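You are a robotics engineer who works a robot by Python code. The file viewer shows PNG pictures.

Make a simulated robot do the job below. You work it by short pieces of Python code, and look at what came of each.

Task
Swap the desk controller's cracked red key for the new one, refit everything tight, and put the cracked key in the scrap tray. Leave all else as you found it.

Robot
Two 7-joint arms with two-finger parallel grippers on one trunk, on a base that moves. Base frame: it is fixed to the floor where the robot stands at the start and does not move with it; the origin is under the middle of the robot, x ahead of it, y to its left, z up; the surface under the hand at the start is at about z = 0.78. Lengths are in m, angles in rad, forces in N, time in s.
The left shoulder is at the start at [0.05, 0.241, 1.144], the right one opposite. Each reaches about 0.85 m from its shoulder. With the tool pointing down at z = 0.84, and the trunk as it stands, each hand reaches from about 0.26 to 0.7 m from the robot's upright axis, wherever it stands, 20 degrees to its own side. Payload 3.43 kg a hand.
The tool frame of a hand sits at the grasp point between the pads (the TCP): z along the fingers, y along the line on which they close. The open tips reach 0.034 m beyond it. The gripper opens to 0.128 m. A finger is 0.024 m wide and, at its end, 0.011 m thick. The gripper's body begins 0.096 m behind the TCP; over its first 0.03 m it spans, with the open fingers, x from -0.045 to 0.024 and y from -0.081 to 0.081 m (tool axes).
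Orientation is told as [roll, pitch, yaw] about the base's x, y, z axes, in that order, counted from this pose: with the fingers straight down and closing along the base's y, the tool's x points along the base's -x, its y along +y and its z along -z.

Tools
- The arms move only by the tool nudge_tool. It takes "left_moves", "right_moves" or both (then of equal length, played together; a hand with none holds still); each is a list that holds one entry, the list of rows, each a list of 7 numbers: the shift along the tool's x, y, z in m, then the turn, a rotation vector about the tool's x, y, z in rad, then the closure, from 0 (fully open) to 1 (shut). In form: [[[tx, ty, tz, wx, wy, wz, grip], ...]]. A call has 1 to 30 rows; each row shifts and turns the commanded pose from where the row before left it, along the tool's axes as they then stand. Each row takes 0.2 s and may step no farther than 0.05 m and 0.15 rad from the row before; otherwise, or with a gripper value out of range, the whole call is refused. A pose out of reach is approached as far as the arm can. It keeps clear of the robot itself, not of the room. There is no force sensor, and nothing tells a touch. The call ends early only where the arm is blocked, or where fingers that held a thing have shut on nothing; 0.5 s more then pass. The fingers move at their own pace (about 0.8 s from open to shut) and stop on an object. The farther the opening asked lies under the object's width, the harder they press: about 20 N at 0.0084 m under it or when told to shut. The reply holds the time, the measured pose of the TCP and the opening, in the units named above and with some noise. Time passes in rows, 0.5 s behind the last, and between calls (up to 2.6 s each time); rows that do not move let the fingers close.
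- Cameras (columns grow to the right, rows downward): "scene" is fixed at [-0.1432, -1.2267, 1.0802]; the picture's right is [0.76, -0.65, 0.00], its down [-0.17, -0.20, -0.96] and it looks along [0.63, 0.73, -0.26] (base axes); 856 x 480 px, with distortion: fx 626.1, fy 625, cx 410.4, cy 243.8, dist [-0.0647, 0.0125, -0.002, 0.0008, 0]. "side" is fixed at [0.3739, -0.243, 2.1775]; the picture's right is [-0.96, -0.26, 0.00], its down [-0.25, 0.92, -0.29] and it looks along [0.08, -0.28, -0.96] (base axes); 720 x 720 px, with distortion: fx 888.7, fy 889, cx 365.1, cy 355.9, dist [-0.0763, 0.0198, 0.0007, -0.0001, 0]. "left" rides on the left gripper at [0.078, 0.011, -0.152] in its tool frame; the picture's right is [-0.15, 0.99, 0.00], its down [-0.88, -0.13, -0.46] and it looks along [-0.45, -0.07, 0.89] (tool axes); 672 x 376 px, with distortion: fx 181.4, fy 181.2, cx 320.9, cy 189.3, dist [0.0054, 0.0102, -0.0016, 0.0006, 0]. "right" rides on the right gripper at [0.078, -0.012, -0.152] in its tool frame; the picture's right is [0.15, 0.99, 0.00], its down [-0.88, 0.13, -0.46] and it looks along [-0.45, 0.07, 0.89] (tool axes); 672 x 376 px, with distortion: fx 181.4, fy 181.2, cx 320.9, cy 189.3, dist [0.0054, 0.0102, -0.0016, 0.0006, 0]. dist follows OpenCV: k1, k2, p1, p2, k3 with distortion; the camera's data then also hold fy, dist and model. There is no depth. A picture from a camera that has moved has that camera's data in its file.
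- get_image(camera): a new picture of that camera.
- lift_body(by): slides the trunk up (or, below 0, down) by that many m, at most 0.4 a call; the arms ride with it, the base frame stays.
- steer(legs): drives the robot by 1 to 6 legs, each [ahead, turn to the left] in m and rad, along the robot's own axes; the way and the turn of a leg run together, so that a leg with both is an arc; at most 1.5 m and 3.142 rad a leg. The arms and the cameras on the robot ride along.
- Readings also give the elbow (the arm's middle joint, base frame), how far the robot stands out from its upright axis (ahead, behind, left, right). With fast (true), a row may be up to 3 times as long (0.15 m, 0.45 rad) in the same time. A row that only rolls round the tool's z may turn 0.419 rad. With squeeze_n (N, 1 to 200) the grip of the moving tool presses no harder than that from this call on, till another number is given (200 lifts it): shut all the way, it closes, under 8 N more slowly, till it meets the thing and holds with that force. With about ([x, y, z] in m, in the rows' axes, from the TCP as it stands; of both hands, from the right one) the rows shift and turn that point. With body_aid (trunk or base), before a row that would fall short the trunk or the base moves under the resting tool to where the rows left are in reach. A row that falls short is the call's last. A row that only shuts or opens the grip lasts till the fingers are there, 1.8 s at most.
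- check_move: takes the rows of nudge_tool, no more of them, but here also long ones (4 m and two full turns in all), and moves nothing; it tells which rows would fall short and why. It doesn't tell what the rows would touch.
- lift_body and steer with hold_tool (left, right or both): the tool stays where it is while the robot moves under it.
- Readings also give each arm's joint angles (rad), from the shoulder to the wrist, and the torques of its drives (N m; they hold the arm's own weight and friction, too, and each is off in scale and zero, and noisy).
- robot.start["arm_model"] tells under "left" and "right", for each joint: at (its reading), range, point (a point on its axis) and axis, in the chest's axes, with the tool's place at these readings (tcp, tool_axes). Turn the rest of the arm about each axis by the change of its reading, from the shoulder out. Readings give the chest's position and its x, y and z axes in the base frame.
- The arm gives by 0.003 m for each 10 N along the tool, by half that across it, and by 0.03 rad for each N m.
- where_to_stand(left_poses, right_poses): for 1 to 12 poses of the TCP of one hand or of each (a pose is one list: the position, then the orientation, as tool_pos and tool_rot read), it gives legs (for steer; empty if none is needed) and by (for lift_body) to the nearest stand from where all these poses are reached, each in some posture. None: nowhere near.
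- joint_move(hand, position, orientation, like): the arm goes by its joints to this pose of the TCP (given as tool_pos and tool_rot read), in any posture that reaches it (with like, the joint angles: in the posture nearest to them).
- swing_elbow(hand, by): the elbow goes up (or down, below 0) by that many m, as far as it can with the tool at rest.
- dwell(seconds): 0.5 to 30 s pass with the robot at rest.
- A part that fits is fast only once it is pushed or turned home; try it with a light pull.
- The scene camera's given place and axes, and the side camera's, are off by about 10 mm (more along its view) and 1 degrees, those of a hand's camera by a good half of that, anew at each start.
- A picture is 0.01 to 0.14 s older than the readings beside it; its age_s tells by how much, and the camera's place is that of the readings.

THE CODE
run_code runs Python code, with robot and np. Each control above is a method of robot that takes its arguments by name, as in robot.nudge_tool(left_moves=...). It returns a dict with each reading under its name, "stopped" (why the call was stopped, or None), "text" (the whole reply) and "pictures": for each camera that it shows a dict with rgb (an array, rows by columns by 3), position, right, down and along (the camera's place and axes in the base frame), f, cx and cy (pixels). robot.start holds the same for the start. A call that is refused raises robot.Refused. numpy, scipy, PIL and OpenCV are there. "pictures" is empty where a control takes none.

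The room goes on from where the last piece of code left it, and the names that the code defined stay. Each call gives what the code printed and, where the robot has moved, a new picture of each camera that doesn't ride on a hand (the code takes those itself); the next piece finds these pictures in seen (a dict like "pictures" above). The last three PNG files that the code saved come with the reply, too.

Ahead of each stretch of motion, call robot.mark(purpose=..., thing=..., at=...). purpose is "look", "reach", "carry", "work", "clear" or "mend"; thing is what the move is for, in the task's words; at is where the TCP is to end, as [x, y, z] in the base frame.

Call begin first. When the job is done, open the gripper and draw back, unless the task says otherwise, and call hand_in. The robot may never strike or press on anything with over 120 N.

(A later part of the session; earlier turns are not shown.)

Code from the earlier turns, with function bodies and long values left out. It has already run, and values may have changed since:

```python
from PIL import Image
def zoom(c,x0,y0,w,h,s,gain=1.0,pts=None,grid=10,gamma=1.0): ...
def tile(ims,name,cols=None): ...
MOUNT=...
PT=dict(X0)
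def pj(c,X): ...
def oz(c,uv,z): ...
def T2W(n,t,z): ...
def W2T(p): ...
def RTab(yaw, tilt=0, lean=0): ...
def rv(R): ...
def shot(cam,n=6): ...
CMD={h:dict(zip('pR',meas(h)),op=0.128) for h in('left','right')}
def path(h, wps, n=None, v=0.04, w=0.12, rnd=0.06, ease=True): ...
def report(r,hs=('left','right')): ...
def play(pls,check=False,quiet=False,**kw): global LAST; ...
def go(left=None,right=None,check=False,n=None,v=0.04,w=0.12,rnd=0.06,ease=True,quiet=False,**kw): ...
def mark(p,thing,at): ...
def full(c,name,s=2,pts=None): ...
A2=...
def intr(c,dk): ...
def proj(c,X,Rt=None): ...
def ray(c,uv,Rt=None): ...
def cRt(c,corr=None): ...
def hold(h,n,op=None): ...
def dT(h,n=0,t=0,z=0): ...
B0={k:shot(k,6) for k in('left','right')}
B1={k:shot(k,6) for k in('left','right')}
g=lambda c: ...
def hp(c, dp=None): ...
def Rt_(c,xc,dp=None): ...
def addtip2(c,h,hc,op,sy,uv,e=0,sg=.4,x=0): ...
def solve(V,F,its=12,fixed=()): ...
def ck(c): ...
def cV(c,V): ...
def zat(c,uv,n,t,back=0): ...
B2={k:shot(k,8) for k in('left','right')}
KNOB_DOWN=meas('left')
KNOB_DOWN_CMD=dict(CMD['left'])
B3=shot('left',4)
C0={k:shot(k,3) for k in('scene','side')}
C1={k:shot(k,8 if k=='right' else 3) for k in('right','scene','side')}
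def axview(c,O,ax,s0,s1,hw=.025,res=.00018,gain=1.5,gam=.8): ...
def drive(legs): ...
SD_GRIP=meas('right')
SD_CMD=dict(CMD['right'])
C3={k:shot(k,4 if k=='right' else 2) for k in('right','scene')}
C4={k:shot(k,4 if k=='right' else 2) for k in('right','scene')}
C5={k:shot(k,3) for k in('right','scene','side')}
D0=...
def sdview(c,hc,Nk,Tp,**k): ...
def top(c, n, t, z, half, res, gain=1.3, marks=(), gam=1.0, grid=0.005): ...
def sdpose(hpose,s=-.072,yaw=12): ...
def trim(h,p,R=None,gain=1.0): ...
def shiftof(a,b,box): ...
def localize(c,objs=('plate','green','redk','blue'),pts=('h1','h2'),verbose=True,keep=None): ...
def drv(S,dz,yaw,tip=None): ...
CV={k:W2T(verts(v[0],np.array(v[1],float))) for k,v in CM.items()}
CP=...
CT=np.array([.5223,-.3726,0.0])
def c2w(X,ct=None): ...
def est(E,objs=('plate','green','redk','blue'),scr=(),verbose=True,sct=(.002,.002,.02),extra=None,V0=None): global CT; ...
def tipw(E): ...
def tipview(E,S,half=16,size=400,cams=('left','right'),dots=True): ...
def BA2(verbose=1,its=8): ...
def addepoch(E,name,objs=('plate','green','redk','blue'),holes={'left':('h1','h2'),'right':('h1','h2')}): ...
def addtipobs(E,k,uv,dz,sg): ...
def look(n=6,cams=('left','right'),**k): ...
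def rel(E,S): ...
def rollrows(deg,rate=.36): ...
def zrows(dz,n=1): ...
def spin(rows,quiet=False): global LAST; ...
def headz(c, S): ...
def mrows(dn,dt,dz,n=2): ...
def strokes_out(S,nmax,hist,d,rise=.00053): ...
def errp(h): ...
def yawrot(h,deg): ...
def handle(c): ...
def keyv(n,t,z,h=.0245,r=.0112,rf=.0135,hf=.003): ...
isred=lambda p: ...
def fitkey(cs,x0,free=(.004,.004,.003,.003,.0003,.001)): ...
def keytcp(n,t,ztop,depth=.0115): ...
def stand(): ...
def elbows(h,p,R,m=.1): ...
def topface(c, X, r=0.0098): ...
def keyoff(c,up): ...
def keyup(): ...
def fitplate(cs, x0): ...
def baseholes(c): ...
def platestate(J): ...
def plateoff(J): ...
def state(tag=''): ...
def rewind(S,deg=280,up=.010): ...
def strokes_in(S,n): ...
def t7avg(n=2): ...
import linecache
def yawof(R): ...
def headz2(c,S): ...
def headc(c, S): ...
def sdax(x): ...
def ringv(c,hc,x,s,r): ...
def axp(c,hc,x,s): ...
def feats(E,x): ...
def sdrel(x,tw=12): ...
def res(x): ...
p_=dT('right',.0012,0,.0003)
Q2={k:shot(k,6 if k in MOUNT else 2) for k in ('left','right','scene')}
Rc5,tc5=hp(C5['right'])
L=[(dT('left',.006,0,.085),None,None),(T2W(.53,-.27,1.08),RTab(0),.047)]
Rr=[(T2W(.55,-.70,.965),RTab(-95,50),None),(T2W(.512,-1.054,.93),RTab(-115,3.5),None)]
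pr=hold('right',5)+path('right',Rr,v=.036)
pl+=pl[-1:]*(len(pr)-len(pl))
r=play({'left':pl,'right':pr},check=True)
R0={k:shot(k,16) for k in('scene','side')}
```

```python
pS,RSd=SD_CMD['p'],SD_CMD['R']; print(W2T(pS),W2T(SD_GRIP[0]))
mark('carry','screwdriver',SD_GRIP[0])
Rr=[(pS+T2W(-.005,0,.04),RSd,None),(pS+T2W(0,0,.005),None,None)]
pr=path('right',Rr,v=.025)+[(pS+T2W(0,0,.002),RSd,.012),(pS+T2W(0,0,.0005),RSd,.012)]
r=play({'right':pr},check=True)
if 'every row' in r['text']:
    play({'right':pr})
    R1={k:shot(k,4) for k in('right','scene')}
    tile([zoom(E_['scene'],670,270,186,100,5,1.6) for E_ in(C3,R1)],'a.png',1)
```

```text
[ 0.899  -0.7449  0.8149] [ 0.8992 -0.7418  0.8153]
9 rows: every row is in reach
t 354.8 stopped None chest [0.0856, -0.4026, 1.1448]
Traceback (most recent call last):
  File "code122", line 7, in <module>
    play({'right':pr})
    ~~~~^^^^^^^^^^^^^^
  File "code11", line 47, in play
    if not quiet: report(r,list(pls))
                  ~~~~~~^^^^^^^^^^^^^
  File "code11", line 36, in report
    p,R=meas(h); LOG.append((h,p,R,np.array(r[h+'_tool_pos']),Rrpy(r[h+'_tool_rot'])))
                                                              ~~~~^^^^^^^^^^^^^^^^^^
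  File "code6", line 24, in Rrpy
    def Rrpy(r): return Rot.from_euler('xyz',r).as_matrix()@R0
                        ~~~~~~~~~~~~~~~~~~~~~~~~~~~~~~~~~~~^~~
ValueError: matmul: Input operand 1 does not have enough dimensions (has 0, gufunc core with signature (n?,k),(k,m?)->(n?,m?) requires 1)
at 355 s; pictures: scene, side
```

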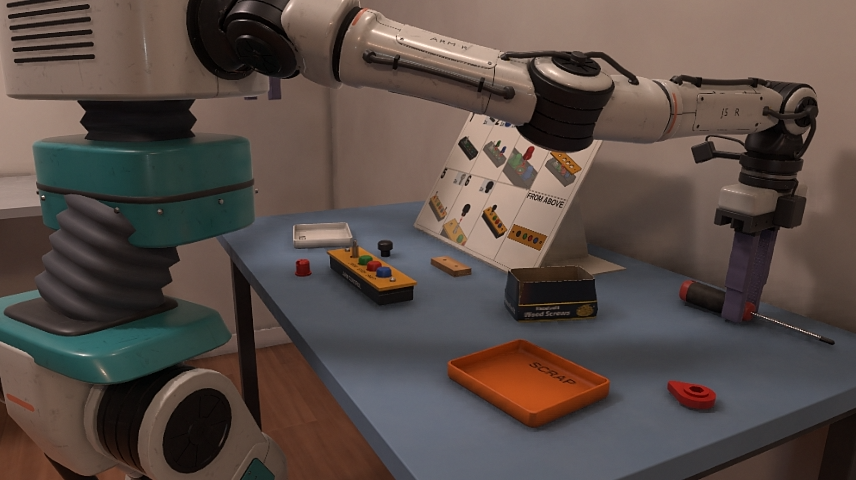

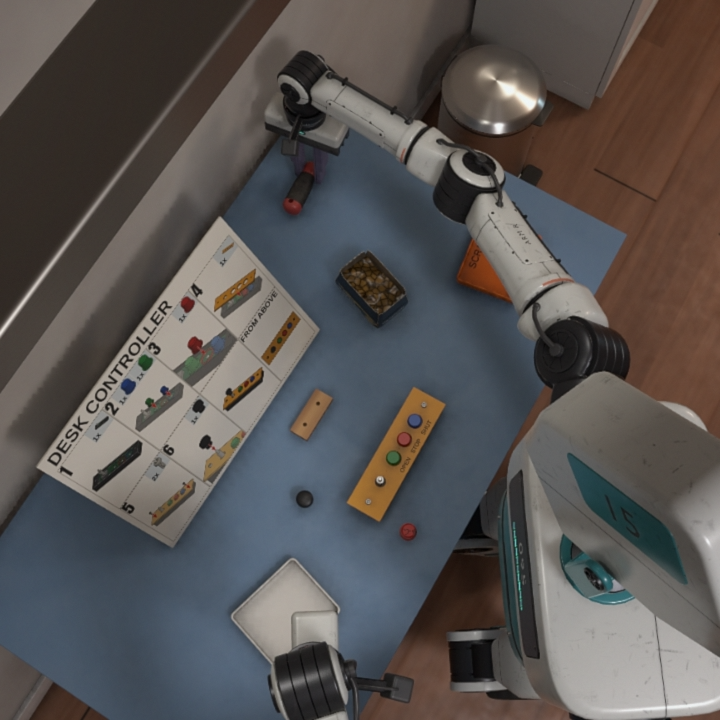

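```python
PIC_R0=R0; R0=np.diag([-1.,1.,-1.])
import types
used=set()
def names(co):
    s=set(co.co_names)
    for c in co.co_consts:
        if isinstance(c,types.CodeType): s|=names(c)
    return s
for k,v in list(globals().items()):
    if isinstance(v,types.FunctionType) and v.__code__.co_filename.startswith('code'):
        used|={n for n in names(v.__code__) if n in globals() and not callable(globals()[n]) and not isinstance(globals()[n],types.ModuleType)}
print(sorted(used)); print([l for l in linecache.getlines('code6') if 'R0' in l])
report(LAST,['right'])
PIC_R1={k:shot(k,4) for k in('right','scene')}
tile([zoom(E_['scene'],670,270,186,100,5,1.6) for E_ in(C3,PIC_R1)],'a.png',1)
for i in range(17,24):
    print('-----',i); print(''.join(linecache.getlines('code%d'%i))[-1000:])
```

```text
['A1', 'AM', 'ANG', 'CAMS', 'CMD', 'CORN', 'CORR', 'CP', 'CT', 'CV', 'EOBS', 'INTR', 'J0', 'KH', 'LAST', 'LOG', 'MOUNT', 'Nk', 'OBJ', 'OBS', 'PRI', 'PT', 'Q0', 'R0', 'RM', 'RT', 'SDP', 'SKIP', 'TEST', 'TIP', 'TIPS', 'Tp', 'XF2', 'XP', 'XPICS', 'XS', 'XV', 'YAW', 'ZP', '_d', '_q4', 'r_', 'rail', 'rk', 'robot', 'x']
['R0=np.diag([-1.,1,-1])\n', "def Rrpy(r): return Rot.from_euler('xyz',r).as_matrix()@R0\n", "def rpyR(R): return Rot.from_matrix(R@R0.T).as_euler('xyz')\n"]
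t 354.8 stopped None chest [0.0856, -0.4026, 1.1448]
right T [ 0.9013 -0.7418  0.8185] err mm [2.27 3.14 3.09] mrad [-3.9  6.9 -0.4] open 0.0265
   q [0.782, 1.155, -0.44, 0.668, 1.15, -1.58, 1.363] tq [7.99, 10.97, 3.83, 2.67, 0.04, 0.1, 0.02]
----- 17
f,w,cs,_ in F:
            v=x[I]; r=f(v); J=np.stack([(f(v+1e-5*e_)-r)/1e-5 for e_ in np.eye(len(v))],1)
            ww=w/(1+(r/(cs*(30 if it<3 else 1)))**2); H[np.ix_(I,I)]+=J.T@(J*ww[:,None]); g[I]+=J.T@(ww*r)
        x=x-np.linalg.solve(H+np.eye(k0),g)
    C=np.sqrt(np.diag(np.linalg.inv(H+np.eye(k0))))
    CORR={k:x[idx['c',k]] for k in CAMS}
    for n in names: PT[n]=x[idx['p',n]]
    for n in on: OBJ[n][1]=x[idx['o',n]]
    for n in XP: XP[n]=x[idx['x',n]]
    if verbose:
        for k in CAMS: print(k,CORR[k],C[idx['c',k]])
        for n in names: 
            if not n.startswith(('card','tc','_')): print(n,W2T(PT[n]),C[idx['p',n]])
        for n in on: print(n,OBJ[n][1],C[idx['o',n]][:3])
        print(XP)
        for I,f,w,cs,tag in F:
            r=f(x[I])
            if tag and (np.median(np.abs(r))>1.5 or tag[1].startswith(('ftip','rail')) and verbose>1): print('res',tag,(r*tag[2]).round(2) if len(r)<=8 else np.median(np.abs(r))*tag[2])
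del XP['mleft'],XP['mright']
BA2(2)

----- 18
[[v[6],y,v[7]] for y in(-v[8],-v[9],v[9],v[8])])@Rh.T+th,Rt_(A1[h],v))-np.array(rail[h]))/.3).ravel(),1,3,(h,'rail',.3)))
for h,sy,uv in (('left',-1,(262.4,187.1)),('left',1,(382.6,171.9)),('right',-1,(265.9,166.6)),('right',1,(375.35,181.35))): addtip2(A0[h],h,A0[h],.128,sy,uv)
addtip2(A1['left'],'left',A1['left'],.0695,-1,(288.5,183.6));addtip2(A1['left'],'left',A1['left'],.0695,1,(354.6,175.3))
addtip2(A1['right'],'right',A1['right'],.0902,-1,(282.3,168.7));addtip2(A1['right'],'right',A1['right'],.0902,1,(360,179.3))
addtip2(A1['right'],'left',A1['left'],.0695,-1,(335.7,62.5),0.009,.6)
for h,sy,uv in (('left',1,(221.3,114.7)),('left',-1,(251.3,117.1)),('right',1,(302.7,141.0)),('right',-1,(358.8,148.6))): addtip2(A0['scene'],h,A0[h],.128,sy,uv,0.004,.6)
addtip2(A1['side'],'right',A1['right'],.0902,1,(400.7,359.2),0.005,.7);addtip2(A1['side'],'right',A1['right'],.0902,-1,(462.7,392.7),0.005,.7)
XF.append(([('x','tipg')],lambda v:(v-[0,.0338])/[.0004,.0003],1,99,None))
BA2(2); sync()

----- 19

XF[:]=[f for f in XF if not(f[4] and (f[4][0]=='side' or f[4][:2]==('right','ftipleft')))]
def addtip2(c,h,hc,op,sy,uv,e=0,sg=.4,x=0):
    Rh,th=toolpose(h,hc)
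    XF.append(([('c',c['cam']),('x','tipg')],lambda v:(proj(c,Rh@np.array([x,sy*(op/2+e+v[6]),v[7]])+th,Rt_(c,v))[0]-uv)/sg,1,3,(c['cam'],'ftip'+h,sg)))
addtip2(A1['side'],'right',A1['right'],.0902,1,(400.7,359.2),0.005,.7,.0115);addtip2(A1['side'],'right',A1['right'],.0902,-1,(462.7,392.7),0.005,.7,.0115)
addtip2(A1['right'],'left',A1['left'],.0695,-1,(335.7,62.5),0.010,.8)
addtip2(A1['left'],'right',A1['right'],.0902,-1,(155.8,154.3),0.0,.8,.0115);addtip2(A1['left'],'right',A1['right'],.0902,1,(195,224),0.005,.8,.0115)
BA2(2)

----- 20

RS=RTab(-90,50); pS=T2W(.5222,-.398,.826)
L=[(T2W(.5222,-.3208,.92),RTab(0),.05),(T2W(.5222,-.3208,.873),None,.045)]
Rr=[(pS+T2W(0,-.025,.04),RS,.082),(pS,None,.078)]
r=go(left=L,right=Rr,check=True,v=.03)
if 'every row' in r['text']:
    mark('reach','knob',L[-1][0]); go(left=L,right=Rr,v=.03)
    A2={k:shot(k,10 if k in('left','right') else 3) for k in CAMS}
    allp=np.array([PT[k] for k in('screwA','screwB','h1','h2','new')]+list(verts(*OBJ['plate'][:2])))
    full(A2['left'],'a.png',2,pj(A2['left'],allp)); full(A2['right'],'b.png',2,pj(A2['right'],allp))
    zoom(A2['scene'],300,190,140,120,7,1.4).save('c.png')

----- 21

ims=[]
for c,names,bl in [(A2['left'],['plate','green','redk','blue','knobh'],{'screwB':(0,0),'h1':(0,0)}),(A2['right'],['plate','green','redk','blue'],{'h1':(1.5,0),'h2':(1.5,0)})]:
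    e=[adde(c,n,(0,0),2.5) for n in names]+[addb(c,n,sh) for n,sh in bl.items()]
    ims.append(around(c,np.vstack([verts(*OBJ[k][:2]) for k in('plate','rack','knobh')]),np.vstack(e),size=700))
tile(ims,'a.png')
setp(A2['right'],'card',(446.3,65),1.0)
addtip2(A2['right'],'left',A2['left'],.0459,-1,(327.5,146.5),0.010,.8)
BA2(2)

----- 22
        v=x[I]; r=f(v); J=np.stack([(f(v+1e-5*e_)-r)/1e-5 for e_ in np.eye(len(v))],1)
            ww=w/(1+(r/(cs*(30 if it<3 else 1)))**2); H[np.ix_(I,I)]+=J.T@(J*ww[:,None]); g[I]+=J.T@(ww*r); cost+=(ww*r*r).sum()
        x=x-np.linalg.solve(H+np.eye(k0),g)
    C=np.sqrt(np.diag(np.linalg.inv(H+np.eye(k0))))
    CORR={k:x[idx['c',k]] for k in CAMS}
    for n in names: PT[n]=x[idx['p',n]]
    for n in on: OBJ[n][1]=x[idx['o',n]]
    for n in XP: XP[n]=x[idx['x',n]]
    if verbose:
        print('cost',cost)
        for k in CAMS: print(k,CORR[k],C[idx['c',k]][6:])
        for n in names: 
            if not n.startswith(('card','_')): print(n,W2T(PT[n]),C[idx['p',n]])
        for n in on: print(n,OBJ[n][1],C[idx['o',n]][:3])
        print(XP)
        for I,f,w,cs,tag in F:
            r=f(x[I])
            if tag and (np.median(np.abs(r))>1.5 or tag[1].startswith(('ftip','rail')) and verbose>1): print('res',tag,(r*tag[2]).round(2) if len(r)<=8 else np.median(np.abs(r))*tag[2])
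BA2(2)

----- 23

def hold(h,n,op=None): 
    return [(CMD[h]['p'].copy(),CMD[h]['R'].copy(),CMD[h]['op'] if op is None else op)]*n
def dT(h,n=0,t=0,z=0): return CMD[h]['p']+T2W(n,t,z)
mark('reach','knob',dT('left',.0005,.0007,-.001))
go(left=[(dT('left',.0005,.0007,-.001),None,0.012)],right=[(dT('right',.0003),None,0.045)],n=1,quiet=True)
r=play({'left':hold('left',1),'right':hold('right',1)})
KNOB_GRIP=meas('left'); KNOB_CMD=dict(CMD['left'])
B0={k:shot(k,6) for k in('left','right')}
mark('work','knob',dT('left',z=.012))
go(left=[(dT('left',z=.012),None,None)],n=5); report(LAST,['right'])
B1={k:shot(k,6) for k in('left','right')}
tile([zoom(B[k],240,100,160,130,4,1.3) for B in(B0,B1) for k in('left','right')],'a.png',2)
at 355 s; pictures: a.png
```

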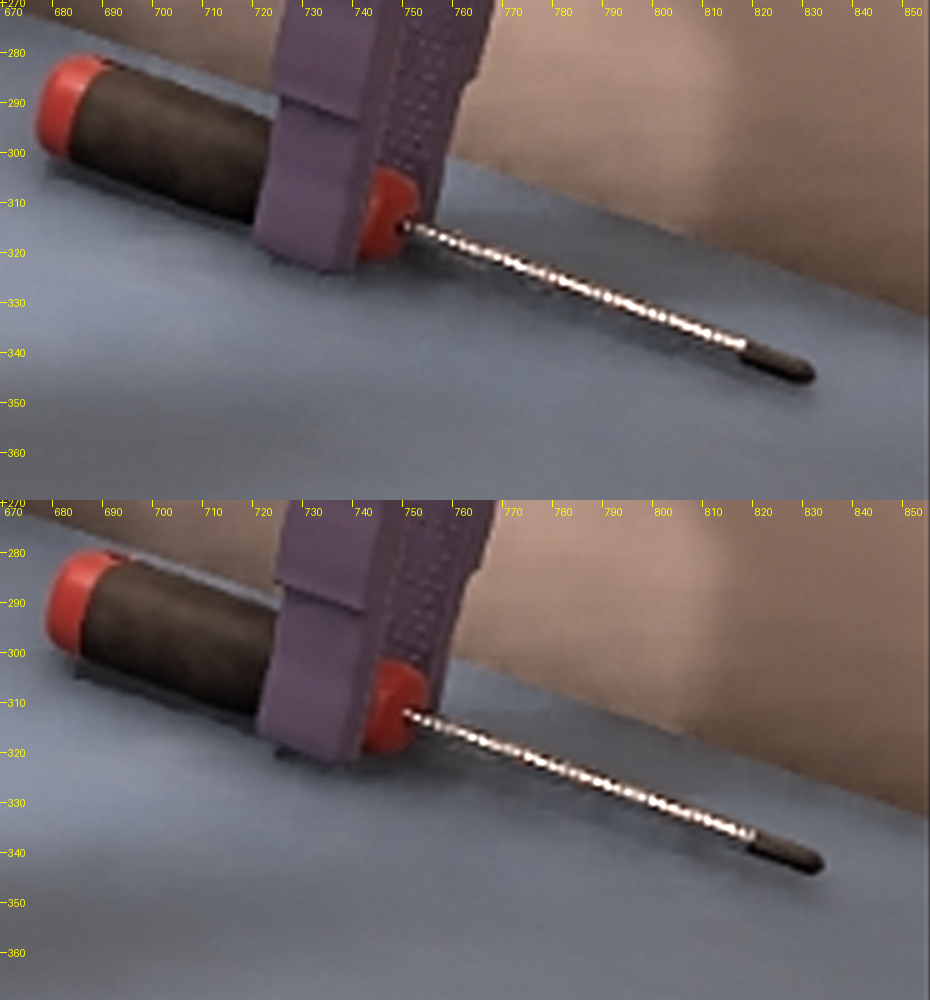

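```python
p_=dT('right',-.001,0,-.0028)
play({'right':[(p_,CMD['right']['R'],.012)]*2},quiet=True)
mark('clear','screwdriver',dT('right',-.05,0,.12))
play({'right':hold('right',1,.052)})
go(right=[(dT('right',-.002,0,.045),None,None),(dT('right',-.05,0,.12),None,.07)],v=.03)
PIC_R2={k:shot(k,3) for k in('scene','side')}
drive([[-0.04,-0.575]])
PIC_R3={k:shot(k,6) for k in('scene','side','left')}
tile([zoom(E_['scene'],670,270,186,100,4,1.6) for E_ in(C0,PIC_R3)]+[zoom(E_['side'],270,90,90,130,3,1.6) for E_ in(C0,PIC_R3)],'a.png',2)
c=PIC_R0['side']; a_=W2T(oz(c,(367.6,501.1),.8122)); b_=W2T(oz(c,(423.5,404.3),.8122)); c=C1['side']; print(a_,b_,W2T(oz(c,(363.3,507.2),.8122)),W2T(oz(c,(420.5,410.8),.8122)))
CT=np.array([(a_[0]+b_[0])/2,(a_[1]+b_[1])/2,CT[2]]); est({'left':PIC_R3['left']},verbose=2); est({'left':PIC_R3['left']},verbose=2)
print({k:W2T(c2w(CP[k])).round(4) for k in CP})
full(PIC_R3['left'],'b.png',2,pj(PIC_R3['left'],np.vstack([c2w(CV['plate']),[c2w(CP[k]) for k in CP]])))
```

```text
t 356.1 stopped None chest [0.0855, -0.4025, 1.1448]
right T [ 0.9006 -0.7418  0.814 ] err mm [2.57 3.11 1.39] mrad [-1.5  4.3 -0.1] open 0.0524
   q [0.754, 1.162, -0.429, 0.688, 1.166, -1.573, 1.374] tq [7.41, 11.59, 3.91, 2.82, 0.2, 0.08, 0.08]
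t 358.6 stopped None chest [0.0855, -0.4026, 1.1448]
right T [ 0.8519 -0.744   0.9331] err mm [3.93 0.95 0.46] mrad [-4.7  1.7 -1.6] open 0.0708
   q [0.443, 1.52, -0.281, 1.133, 1.517, -1.691, 1.604] tq [5.21, 14.91, 5.73, 0.99, 0.13, 0.11, -0.02]
stand [ 0.1493 -0.378   1.1433] 0.1785702689400538
t 360.8 stopped None chest [0.0464, -0.4038, 1.1433]
left T [ 0.5303 -0.2705  1.0833] err mm [-0.18  1.46  3.96] mrad [-6.3 -3.8  0.6] open 0.049
   q [2.065, 0.564, -1.576, 1.857, -1.096, 1.689, -1.829] tq [12.07, -1.3, 6.2, -2.39, -0.09, 0.02, 0.09]
right T [ 0.4974 -1.0583  0.9332] err mm [ 3.81 -1.36  0.46] mrad [-1.3  5.3 -1.6] open 0.0708
   q [0.447, 1.517, -0.278, 1.129, 1.51, -1.696, 1.602] tq [6.15, 13.99, 6.03, 1.17, -0.04, -0.05, 0.07]
[ 0.5216 -0.2965  0.8122] [ 0.5235 -0.4724  0.8122] [ 0.5225 -0.2851  0.8122] [ 0.5223 -0.4609  0.8122]
CT [ 0.5224 -0.3842  0.0178] {'left': array([ 0. ,  0. , -0. ,  0. , -0. ,  0.1])}
{'ct': 0.1, 'prior': 0.0, 'lplate': 0.2, 'lgreen': 0.8, 'lredk': 0.5, 'lblue': 0.7}
CT [ 0.5224 -0.3842  0.018 ] {'left': array([ 0. ,  0. ,  0. ,  0. , -0. ,  0.1])}
{'ct': 0.0, 'prior': 0.0, 'lplate': 0.2, 'lgreen': 0.8, 'lredk': 0.4, 'lblue': 0.7}
{'sA': array([ 0.5208, -0.2963,  0.8122]), 'sB': array([ 0.524 , -0.4721,  0.8122]), 'pin': array([ 0.5215, -0.3322,  0.8384]), 'red': array([ 0.5228, -0.4082,  0.8192]), 'bA': array([ 0.5208, -0.2963,  0.8062]), 'bB': array([ 0.524 , -0.4721,  0.8062]), 'green': array([ 0.5222, -0.3742,  0.8192]), 'blue': array([ 0.5235, -0.4422,  0.8192])}
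at 361 s; pictures: scene, side, a.png, b.png
```

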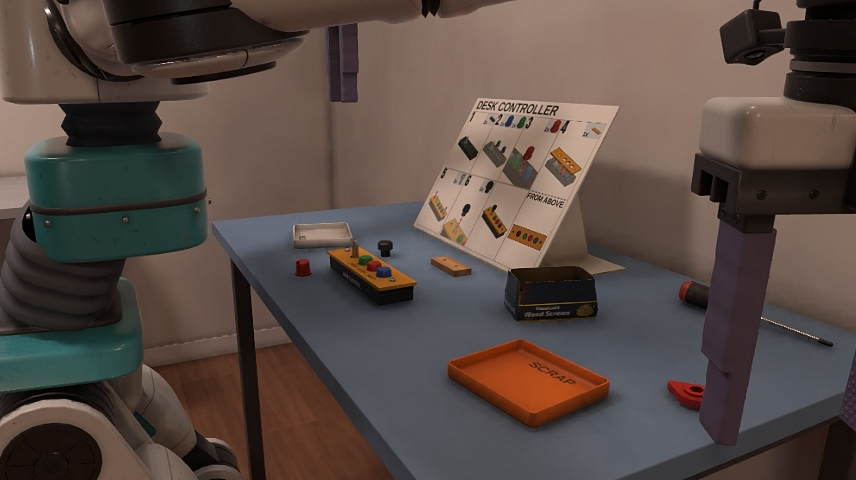

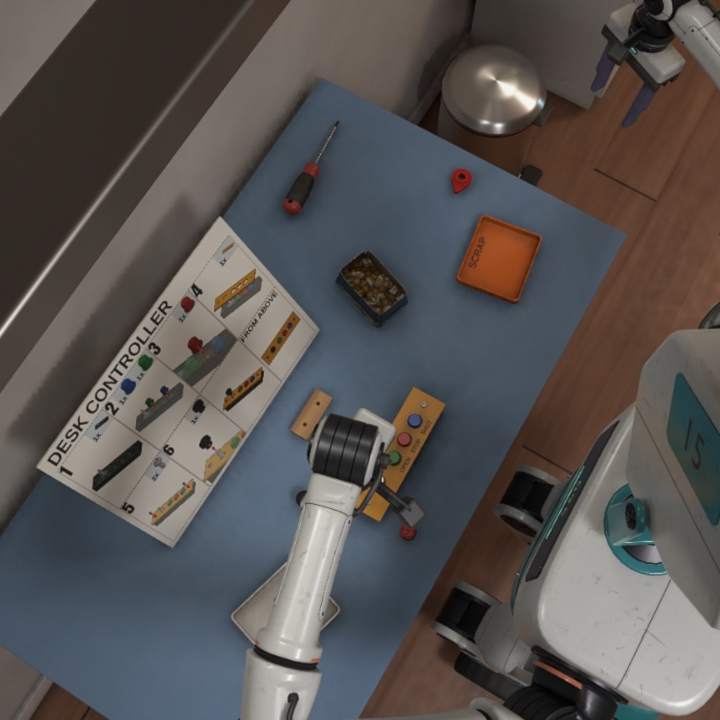

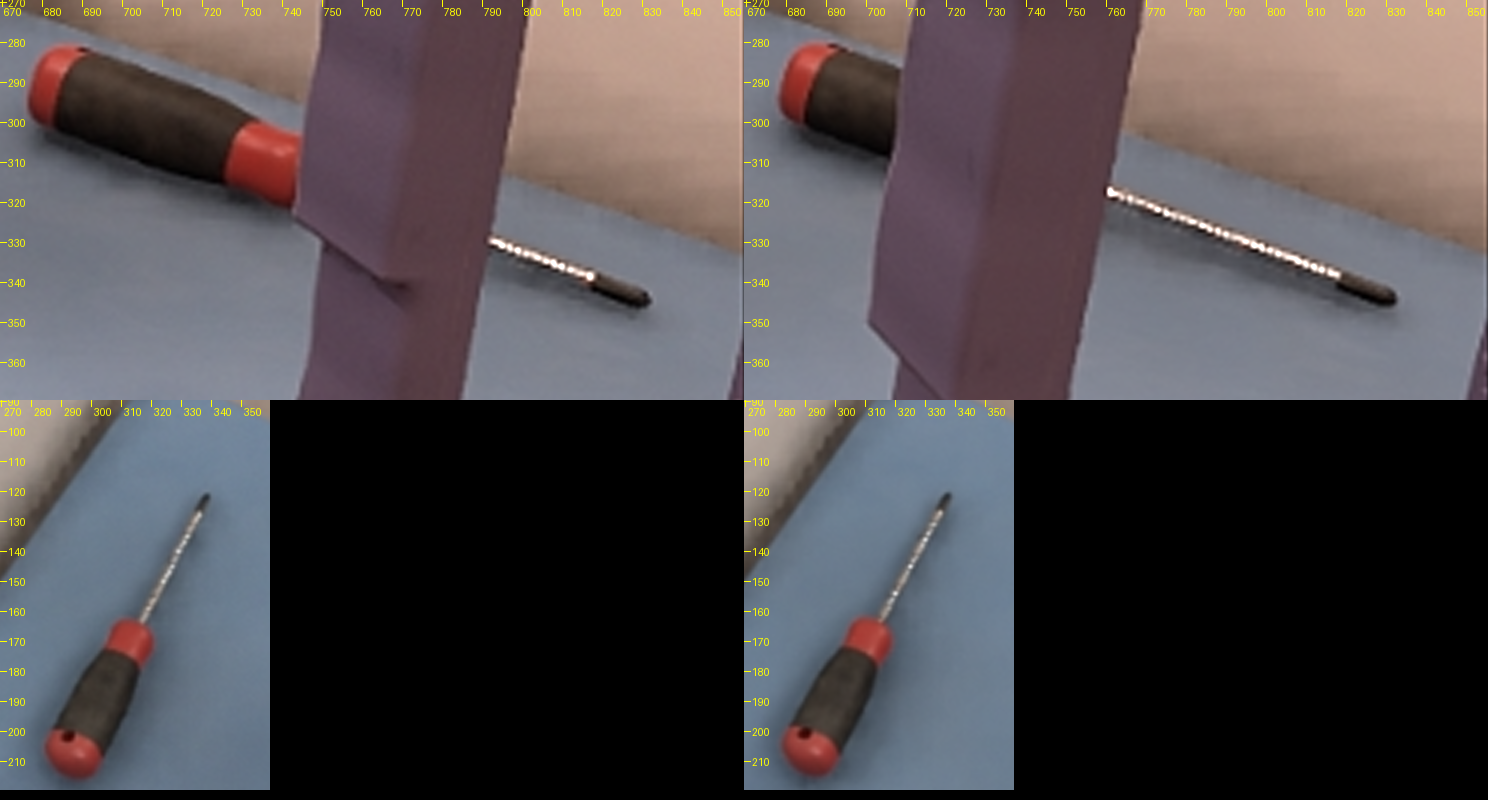

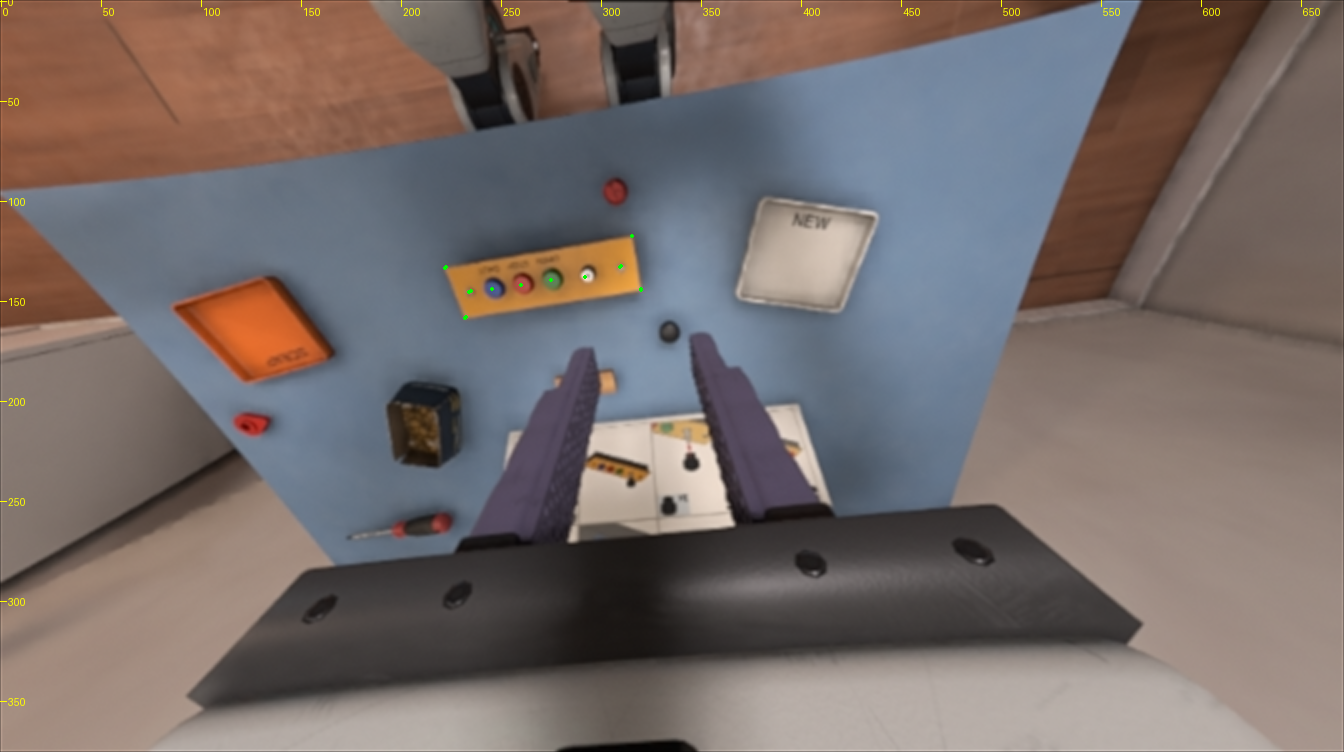

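```python
RM2=RTab(-89.2,50); pS=T2W(.5228+.0025,-.409-.003,.826)
pK=KNOB_DOWN[0]-T2W(0,0,.0035); print(W2T(KNOB_DOWN[0]),W2T(KNOB_DOWN_CMD['p']))
L=[(pK+[0,0,.06],RTab(0),.045),(pK,None,.043)]
Rr=[(T2W(.53,-.72,.93),RTab(-94,25),.08),(pS+T2W(0,-.035,.045),RM2,.08),(pS,None,.076)]
pr=path('right',Rr,v=.036,rnd=.04); pr+=pr[-1:]
pl=path('left',L,n=len(pr)-1,rnd=.05); pl+=pl[-1:]
r=play({'left':pl,'right':pr},check=True)
if 'every row' in r['text']:
    mark('reach','knob',pK); play({'left':pl,'right':pr})
    S0=look(8)
    tile([zoom(E_,280,130,80,90,6,1.5) for E_ in(B3,S0['left'])]+[zoom(S0['right'],250,90,170,135,4,1.4)],'a.png',3)
    print(W2T(hp(S0['right'])[1]),W2T(hp(S0['left'])[1]),W2T(c2w(CP['red'])))
```

```text
[ 0.6091 -0.2492  0.8228] [ 0.61   -0.25    0.8227]
22 rows: every row is in reach
t 365.9 stopped None chest [0.0462, -0.4037, 1.1429]
left T [ 0.6077 -0.2497  0.8249] err mm [-1.45 -0.56  5.67] mrad [-5.2 -2.2  1.2] open 0.0426
   q [1.599, 0.538, -1.869, 1.7, -1.581, 1.281, -1.983] tq [14.5, -0.7, 6.81, 0.38, -0.13, 0.05, 0.11]
right T [ 0.5296 -0.4122  0.8253] err mm [ 4.28 -0.18 -0.66] mrad [-3.8  6.4 -2. ] open 0.0769
   q [0.436, 0.667, -0.714, 1.972, 1.405, -1.164, 2.337] tq [8.91, 1.74, 4.61, 4.12, 0.58, 0.5, 0.06]
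CT [ 0.5224 -0.3846  0.0164] {'left': array([ 0.7, -0.1, -0.4,  0.2, -0.6,  0.1]), 'right': array([0.4, 0.2, 0.5, 0.2, 0.4, 0.3])}
[ 0.5298 -0.4117  0.8256] [ 0.6078 -0.2503  0.8251] [ 0.5228 -0.4086  0.8192]
at 366 s; pictures: scene, side
```

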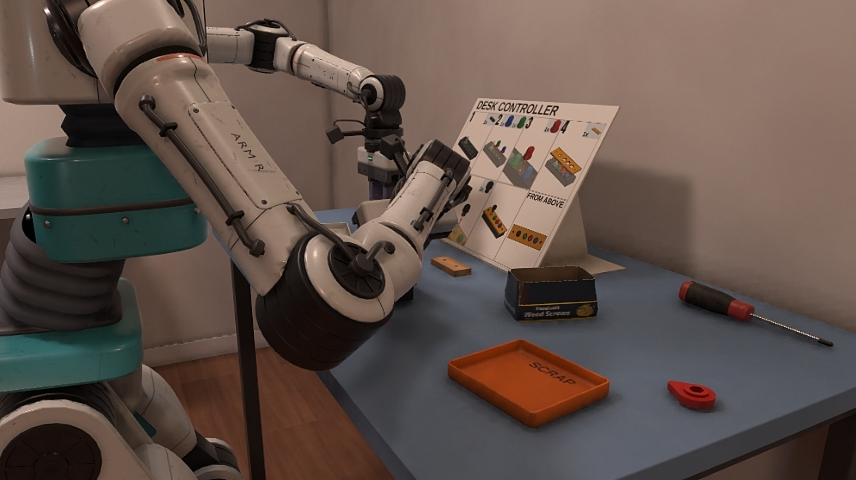

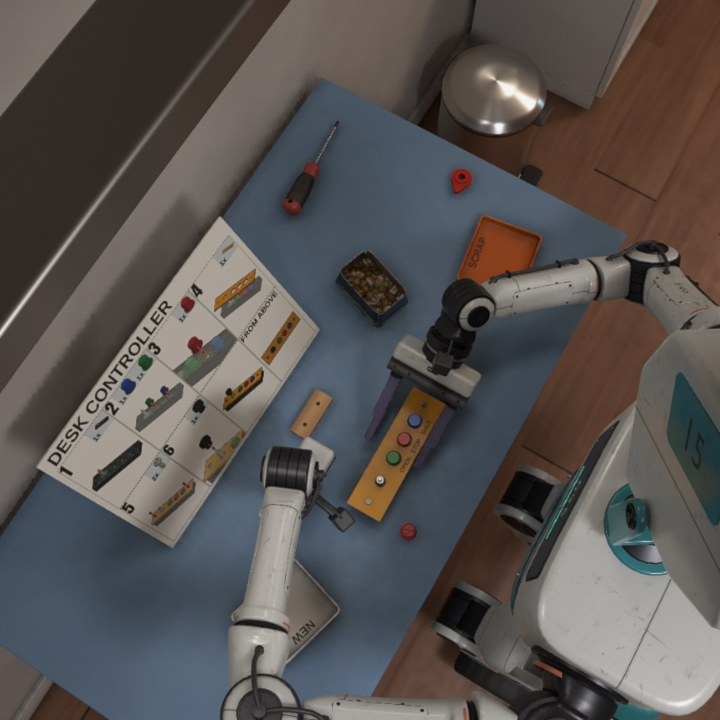

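```python
tile([zoom(E_,280,130,80,90,6,1.5) for E_ in(B3,S0['left'])]+[zoom(S0['right'],250,70,190,150,4,1.4)],'d.png',3)
print(W2T(hp(B3)[1]))
```

```text
[ 0.6105 -0.2499  0.822 ]
at 366 s; pictures: none, as the robot has not moved
```

```python
import os; print(os.getcwd(),[(f,os.path.getsize(f),os.path.getmtime(f)) for f in os.listdir('.')]); print(Image.open('d.png').size)
```

```text
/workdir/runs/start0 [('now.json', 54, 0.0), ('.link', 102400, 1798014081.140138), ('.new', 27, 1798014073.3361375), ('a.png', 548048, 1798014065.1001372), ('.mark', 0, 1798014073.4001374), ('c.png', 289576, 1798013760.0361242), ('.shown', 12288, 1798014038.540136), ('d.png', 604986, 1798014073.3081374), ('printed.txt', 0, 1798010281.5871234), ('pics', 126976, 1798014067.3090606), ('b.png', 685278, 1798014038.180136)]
(2280, 600)
at 366 s; pictures: none, as the robot has not moved
```

```python
tile([zoom(E_,280,130,80,90,6,1.5) for E_ in(B3,S0['left'],B0['left'])],'a.png',3); zoom(S0['right'],250,70,190,150,5,1.4).save('b.png')
tile([zoom(E_['right'],295,110,70,70,8,1.6) for E_ in(A2,B0,B1)],'c.png',3)
```

```text
at 366 s; pictures: a.png, b.png, c.png
```

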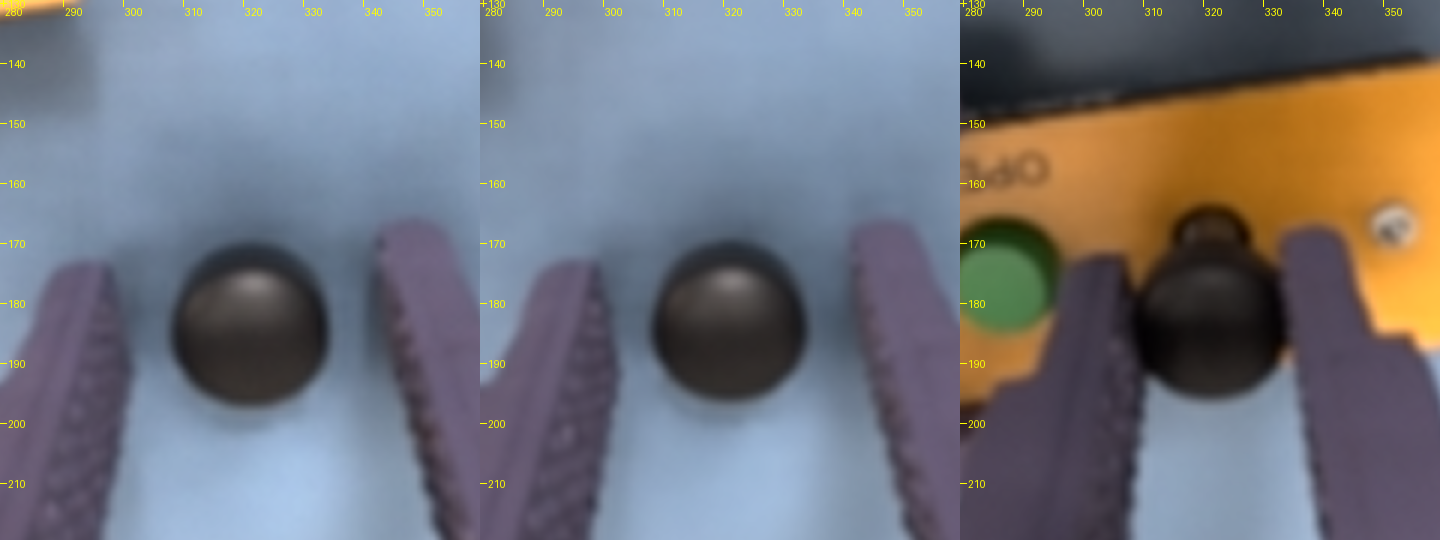

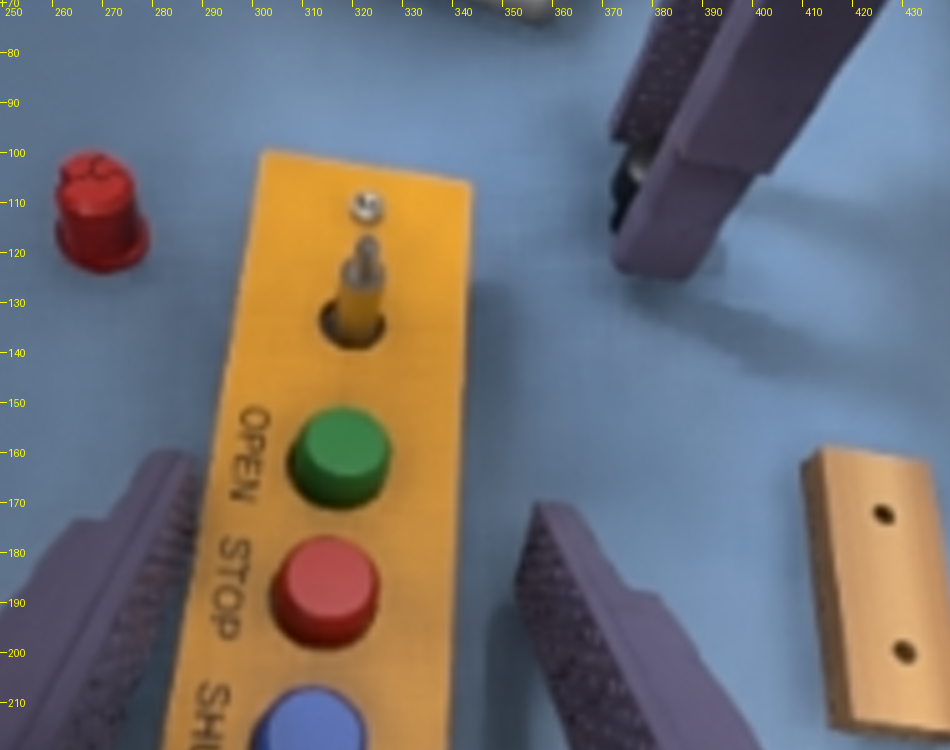

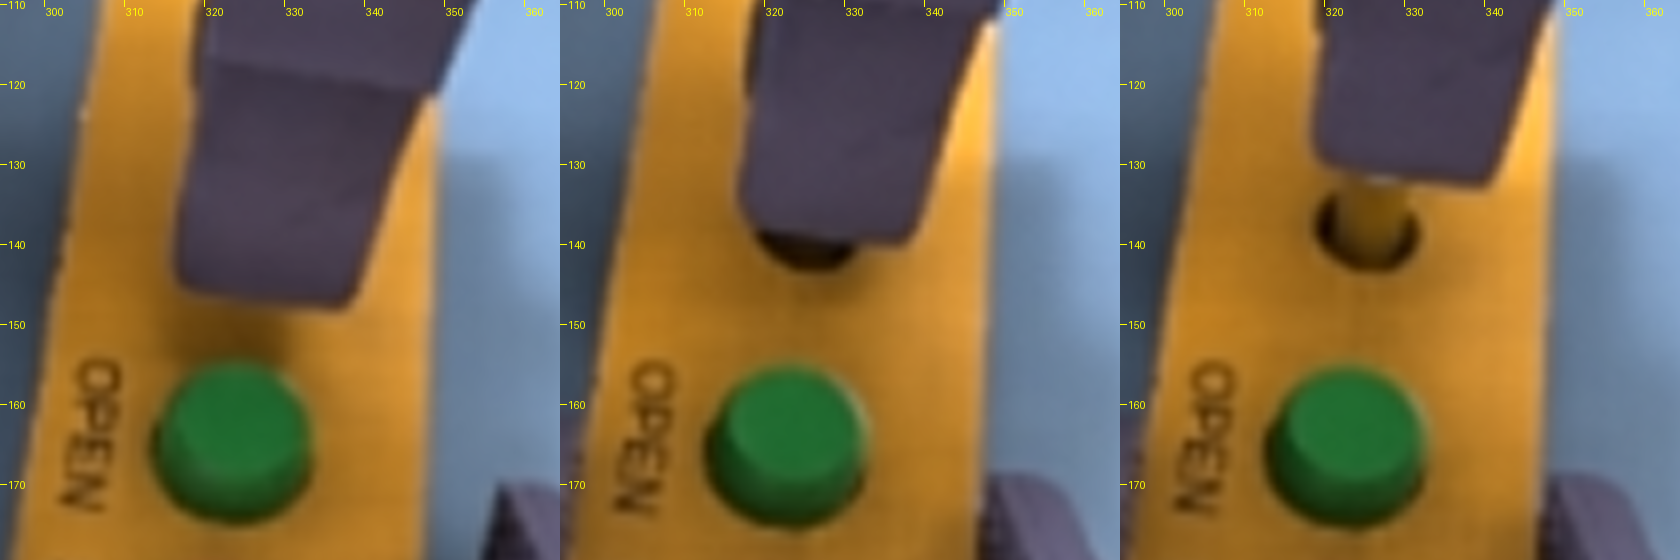

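```python
pl_=dT('left',.0015,.0003,-.0025); pr_=dT('right',-.0068,.002,.001)
play({'left':[(pl_,CMD['left']['R'],.036)]*3,'right':[(pr_,CMD['right']['R'],.070)]*3})
S1=look(6); xr=W2T(hp(S1['right'])[1]+.03*hp(S1['right'])[0][:,2]); dn=W2T(c2w(CP['green']))[0]+.0002-xr[0]; print('right off',dn)
pr_=dT('right',dn if abs(dn)>.0007 else 0)
play({'left':hold('left',2,.012),'right':[(pr_,CMD['right']['R'],.062),(pr_,CMD['right']['R'],.045)]})
S2=look(8); KNOB_PICK=hp(S2['left']); print(W2T(KNOB_PICK[1]))
tile([zoom(E_,295,160,52,46,8,2.2) for E_ in(B2['left'],B3,S2['left'])],'a.png',3)
```

```text
t 366.6 stopped None chest [0.0462, -0.4037, 1.1429]
left T [ 0.6097 -0.25    0.8215] err mm [-0.98 -1.12  4.72] mrad [-3.4 -0.5  1.3] open 0.0358
   q [1.592, 0.532, -1.871, 1.688, -1.585, 1.276, -1.988] tq [14.3, -1.59, 6.85, 0.69, -0.14, 0.05, 0.16]
right T [ 0.522  -0.4103  0.8293] err mm [ 3.51 -0.34  2.28] mrad [-3.3  5.5 -2. ] open 0.0696
   q [0.428, 0.674, -0.716, 2.0, 1.395, -1.161, 2.354] tq [8.47, 2.51, 4.84, 4.13, 0.62, 0.52, -0.02]
CT [ 0.5218 -0.3847  0.0155] {'left': array([-0.1, -0.6, -0.6, -0.5, -0.7,  0.8]), 'right': array([-0.1,  0.6,  0.1,  0.8, -0.3, -0.7])}
right off -0.000885000467304442
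t 367.6 stopped None chest [0.0461, -0.4036, 1.1429]
left T [ 0.6095 -0.2499  0.8214] err mm [-1.1  -1.07  4.62] mrad [-3.5 -0.6  1.3] open 0.0256
   q [1.592, 0.532, -1.871, 1.688, -1.585, 1.276, -1.988] tq [14.81, -1.26, 6.87, 0.33, -0.1, 0.04, 0.09]
right T [ 0.5222 -0.4105  0.8269] err mm [ 4.56 -0.54 -0.09] mrad [-2.9  5.5  1.2] open 0.0578
   q [0.426, 0.674, -0.716, 1.997, 1.395, -1.161, 2.351] tq [9.12, 1.88, 4.95, 4.17, 0.13, 0.77, 0.19]
CT [ 0.5222 -0.3848  0.0161] {'left': array([-0.6,  0.1,  0.1, -0.3, -1. ,  0.6]), 'right': array([-0. ,  0.4, -0.6,  0.4, -0.2, -0.1])}
[ 0.6093 -0.2509  0.822 ]
at 368 s; pictures: scene, side, a.png
```

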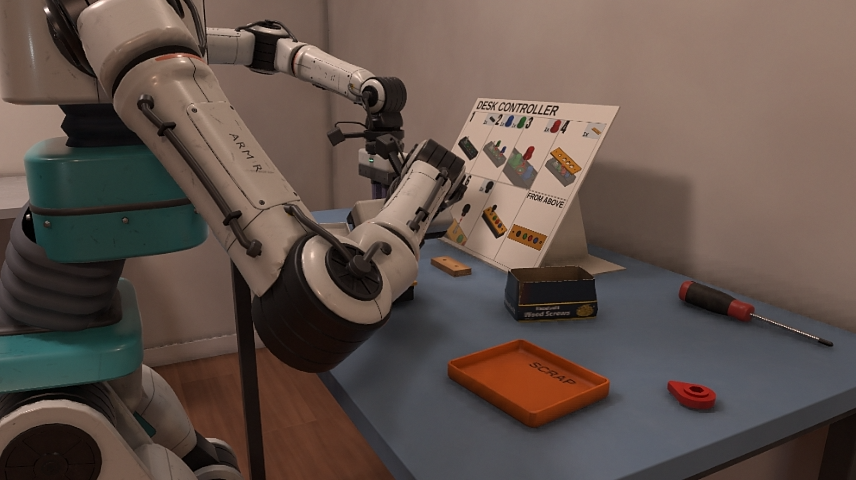

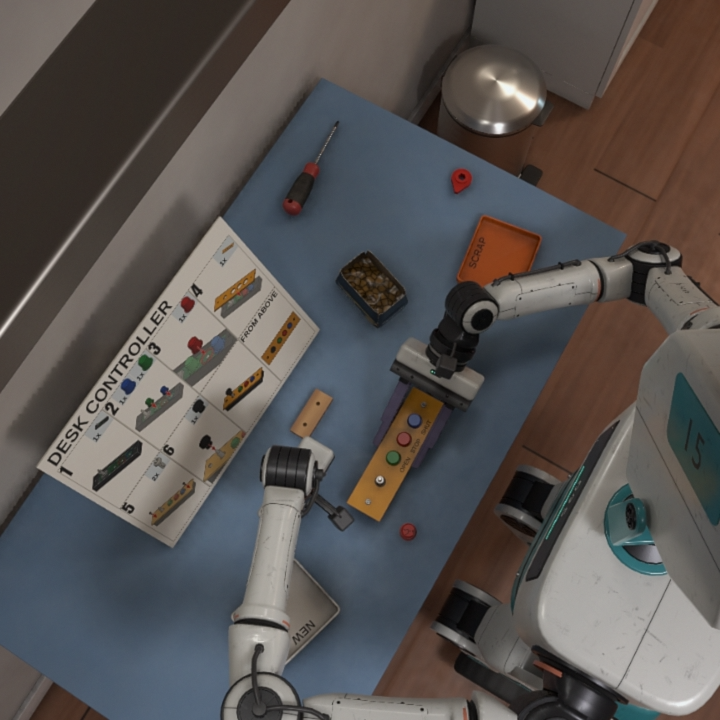

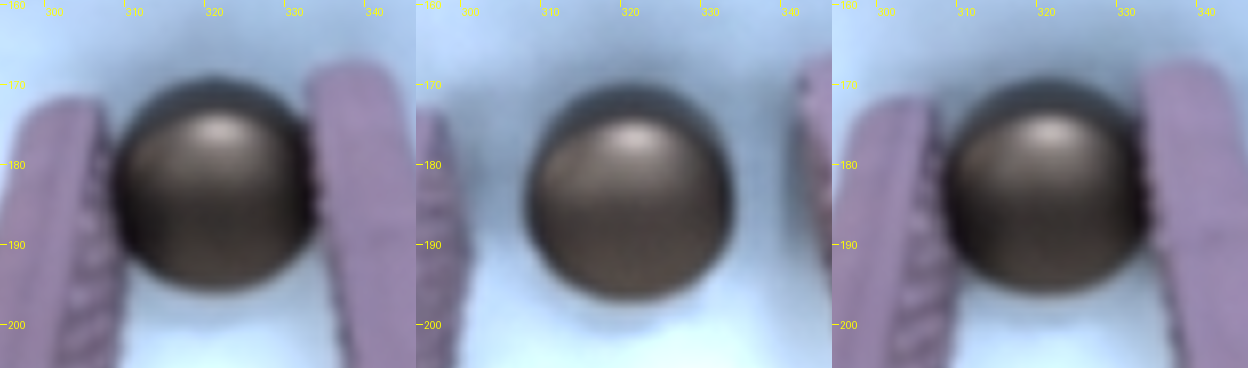

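```python
CTnow=CT.copy(); REF={}
for nm in('A2','B0','B1'):
    E_={k:globals()[nm][k] for k in MOUNT}; CT=np.array([.5222,-.3728,0.]); est(E_,verbose=0); est(E_,verbose=0)
    Rh,th=hp(E_['left']); REF[nm]=Rh.T@(c2w(CP['pin'])-th); print(nm,CT,(REF[nm]*1000).round(2),W2T(th),(W2T(Rh[:,2])*1000).round(1))
CT=CTnow.copy()
KPT=np.r_[(REF['B0'][:2]+REF['B1'][:2])/2,REF['B0'][2]]   # where the pin's top lies in the left tool frame when the knob is home
def knoboff(E):
    Rh,th=hp(E['left']); d=W2T(Rh@(KPT+[0,0,.008])+th-c2w(CP['pin']))+[0,0,.008]; print('knob - home mm',(d*1000).round(2),'axis',(W2T(Rh[:,2])*1000)[:2].round(1),'tq',LAST['left_joint torques']); return d
RK=RTab(0); pH=c2w(CP['pin'])-RK@KPT; print(W2T(pH))
pU=pH+T2W(.001,.001,.015-.004)
mark('carry','knob',pH)
L=[(dT('left',-.003,-.003,.05),None,None),(pU+T2W(.025,.022,.016),None,None),(pU+T2W(0,0,.01),None,None),(pU,RK,None)]
pl=path('left',L,v=.022,rnd=.04); pl+=pl[-1:]
print([tuple(map(float,W2T(p+R@[0,0,.043]).round(3))) for p,R,_ in pl])
r=play({'left':pl},check=True)
if 'every row' in r['text']:
    play({'left':pl})
    S3=look(10); d=knoboff(S3)
    tile([zoom(E_['left'],270,135,100,75,6,1.5) for E_ in(B1,S3)]+[zoom(E_['right'],285,105,100,75,6,1.6) for E_ in(B1,S3)],'a.png',2)
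```

```text
A2 [ 0.5224 -0.3731 -0.0023] [-0.34  0.99 33.78] [ 0.5222 -0.3219  0.8722] [    1.     -4.6 -1000. ]
B0 [ 0.5224 -0.373  -0.0042] [ 0.29 -0.35 33.47] [ 0.5229 -0.3205  0.8718] [    0.4    -5.5 -1000. ]
B1 [ 0.5224 -0.3734 -0.0017] [ 0.87 -0.16 44.82] [ 0.5234 -0.3211  0.8832] [   -0.     -1.3 -1000. ]
[ 0.522  -0.3326  0.8718]
[(0.61, -0.249, 0.783), (0.609, -0.251, 0.802), (0.607, -0.253, 0.822), (0.594, -0.265, 0.831), (0.58, -0.279, 0.839), (0.566, -0.292, 0.846), (0.552, -0.306, 0.854), (0.537, -0.32, 0.853), (0.524, -0.331, 0.848), (0.523, -0.332, 0.84), (0.523, -0.332, 0.84)]
11 rows: every row is in reach
t 370.0 stopped None chest [0.0461, -0.4037, 1.1426]
left T [ 0.522 -0.333  0.888] err mm [-0.99 -1.42  5.11] mrad [-2.7 -2.7  1. ] open 0.0256
   q [1.717, 0.377, -1.789, 1.937, -1.501, 1.365, -1.606] tq [13.46, -0.54, 6.71, 0.18, -0.18, -0.02, 0.05]
CT [ 0.5223 -0.3851  0.0149] {'left': array([-0. ,  0.3, -0.1, -0.8, -1.2,  0.1]), 'right': array([-0.1,  0.3, -0.5,  0.2, -0. ,  0. ])}
knob - home mm [-0.82 -1.5  16.17] axis [ 2.3 -2.7] tq [13.46, -0.54, 6.71, 0.18, -0.18, -0.02, 0.05]
at 370 s; pictures: scene, side, a.png
```

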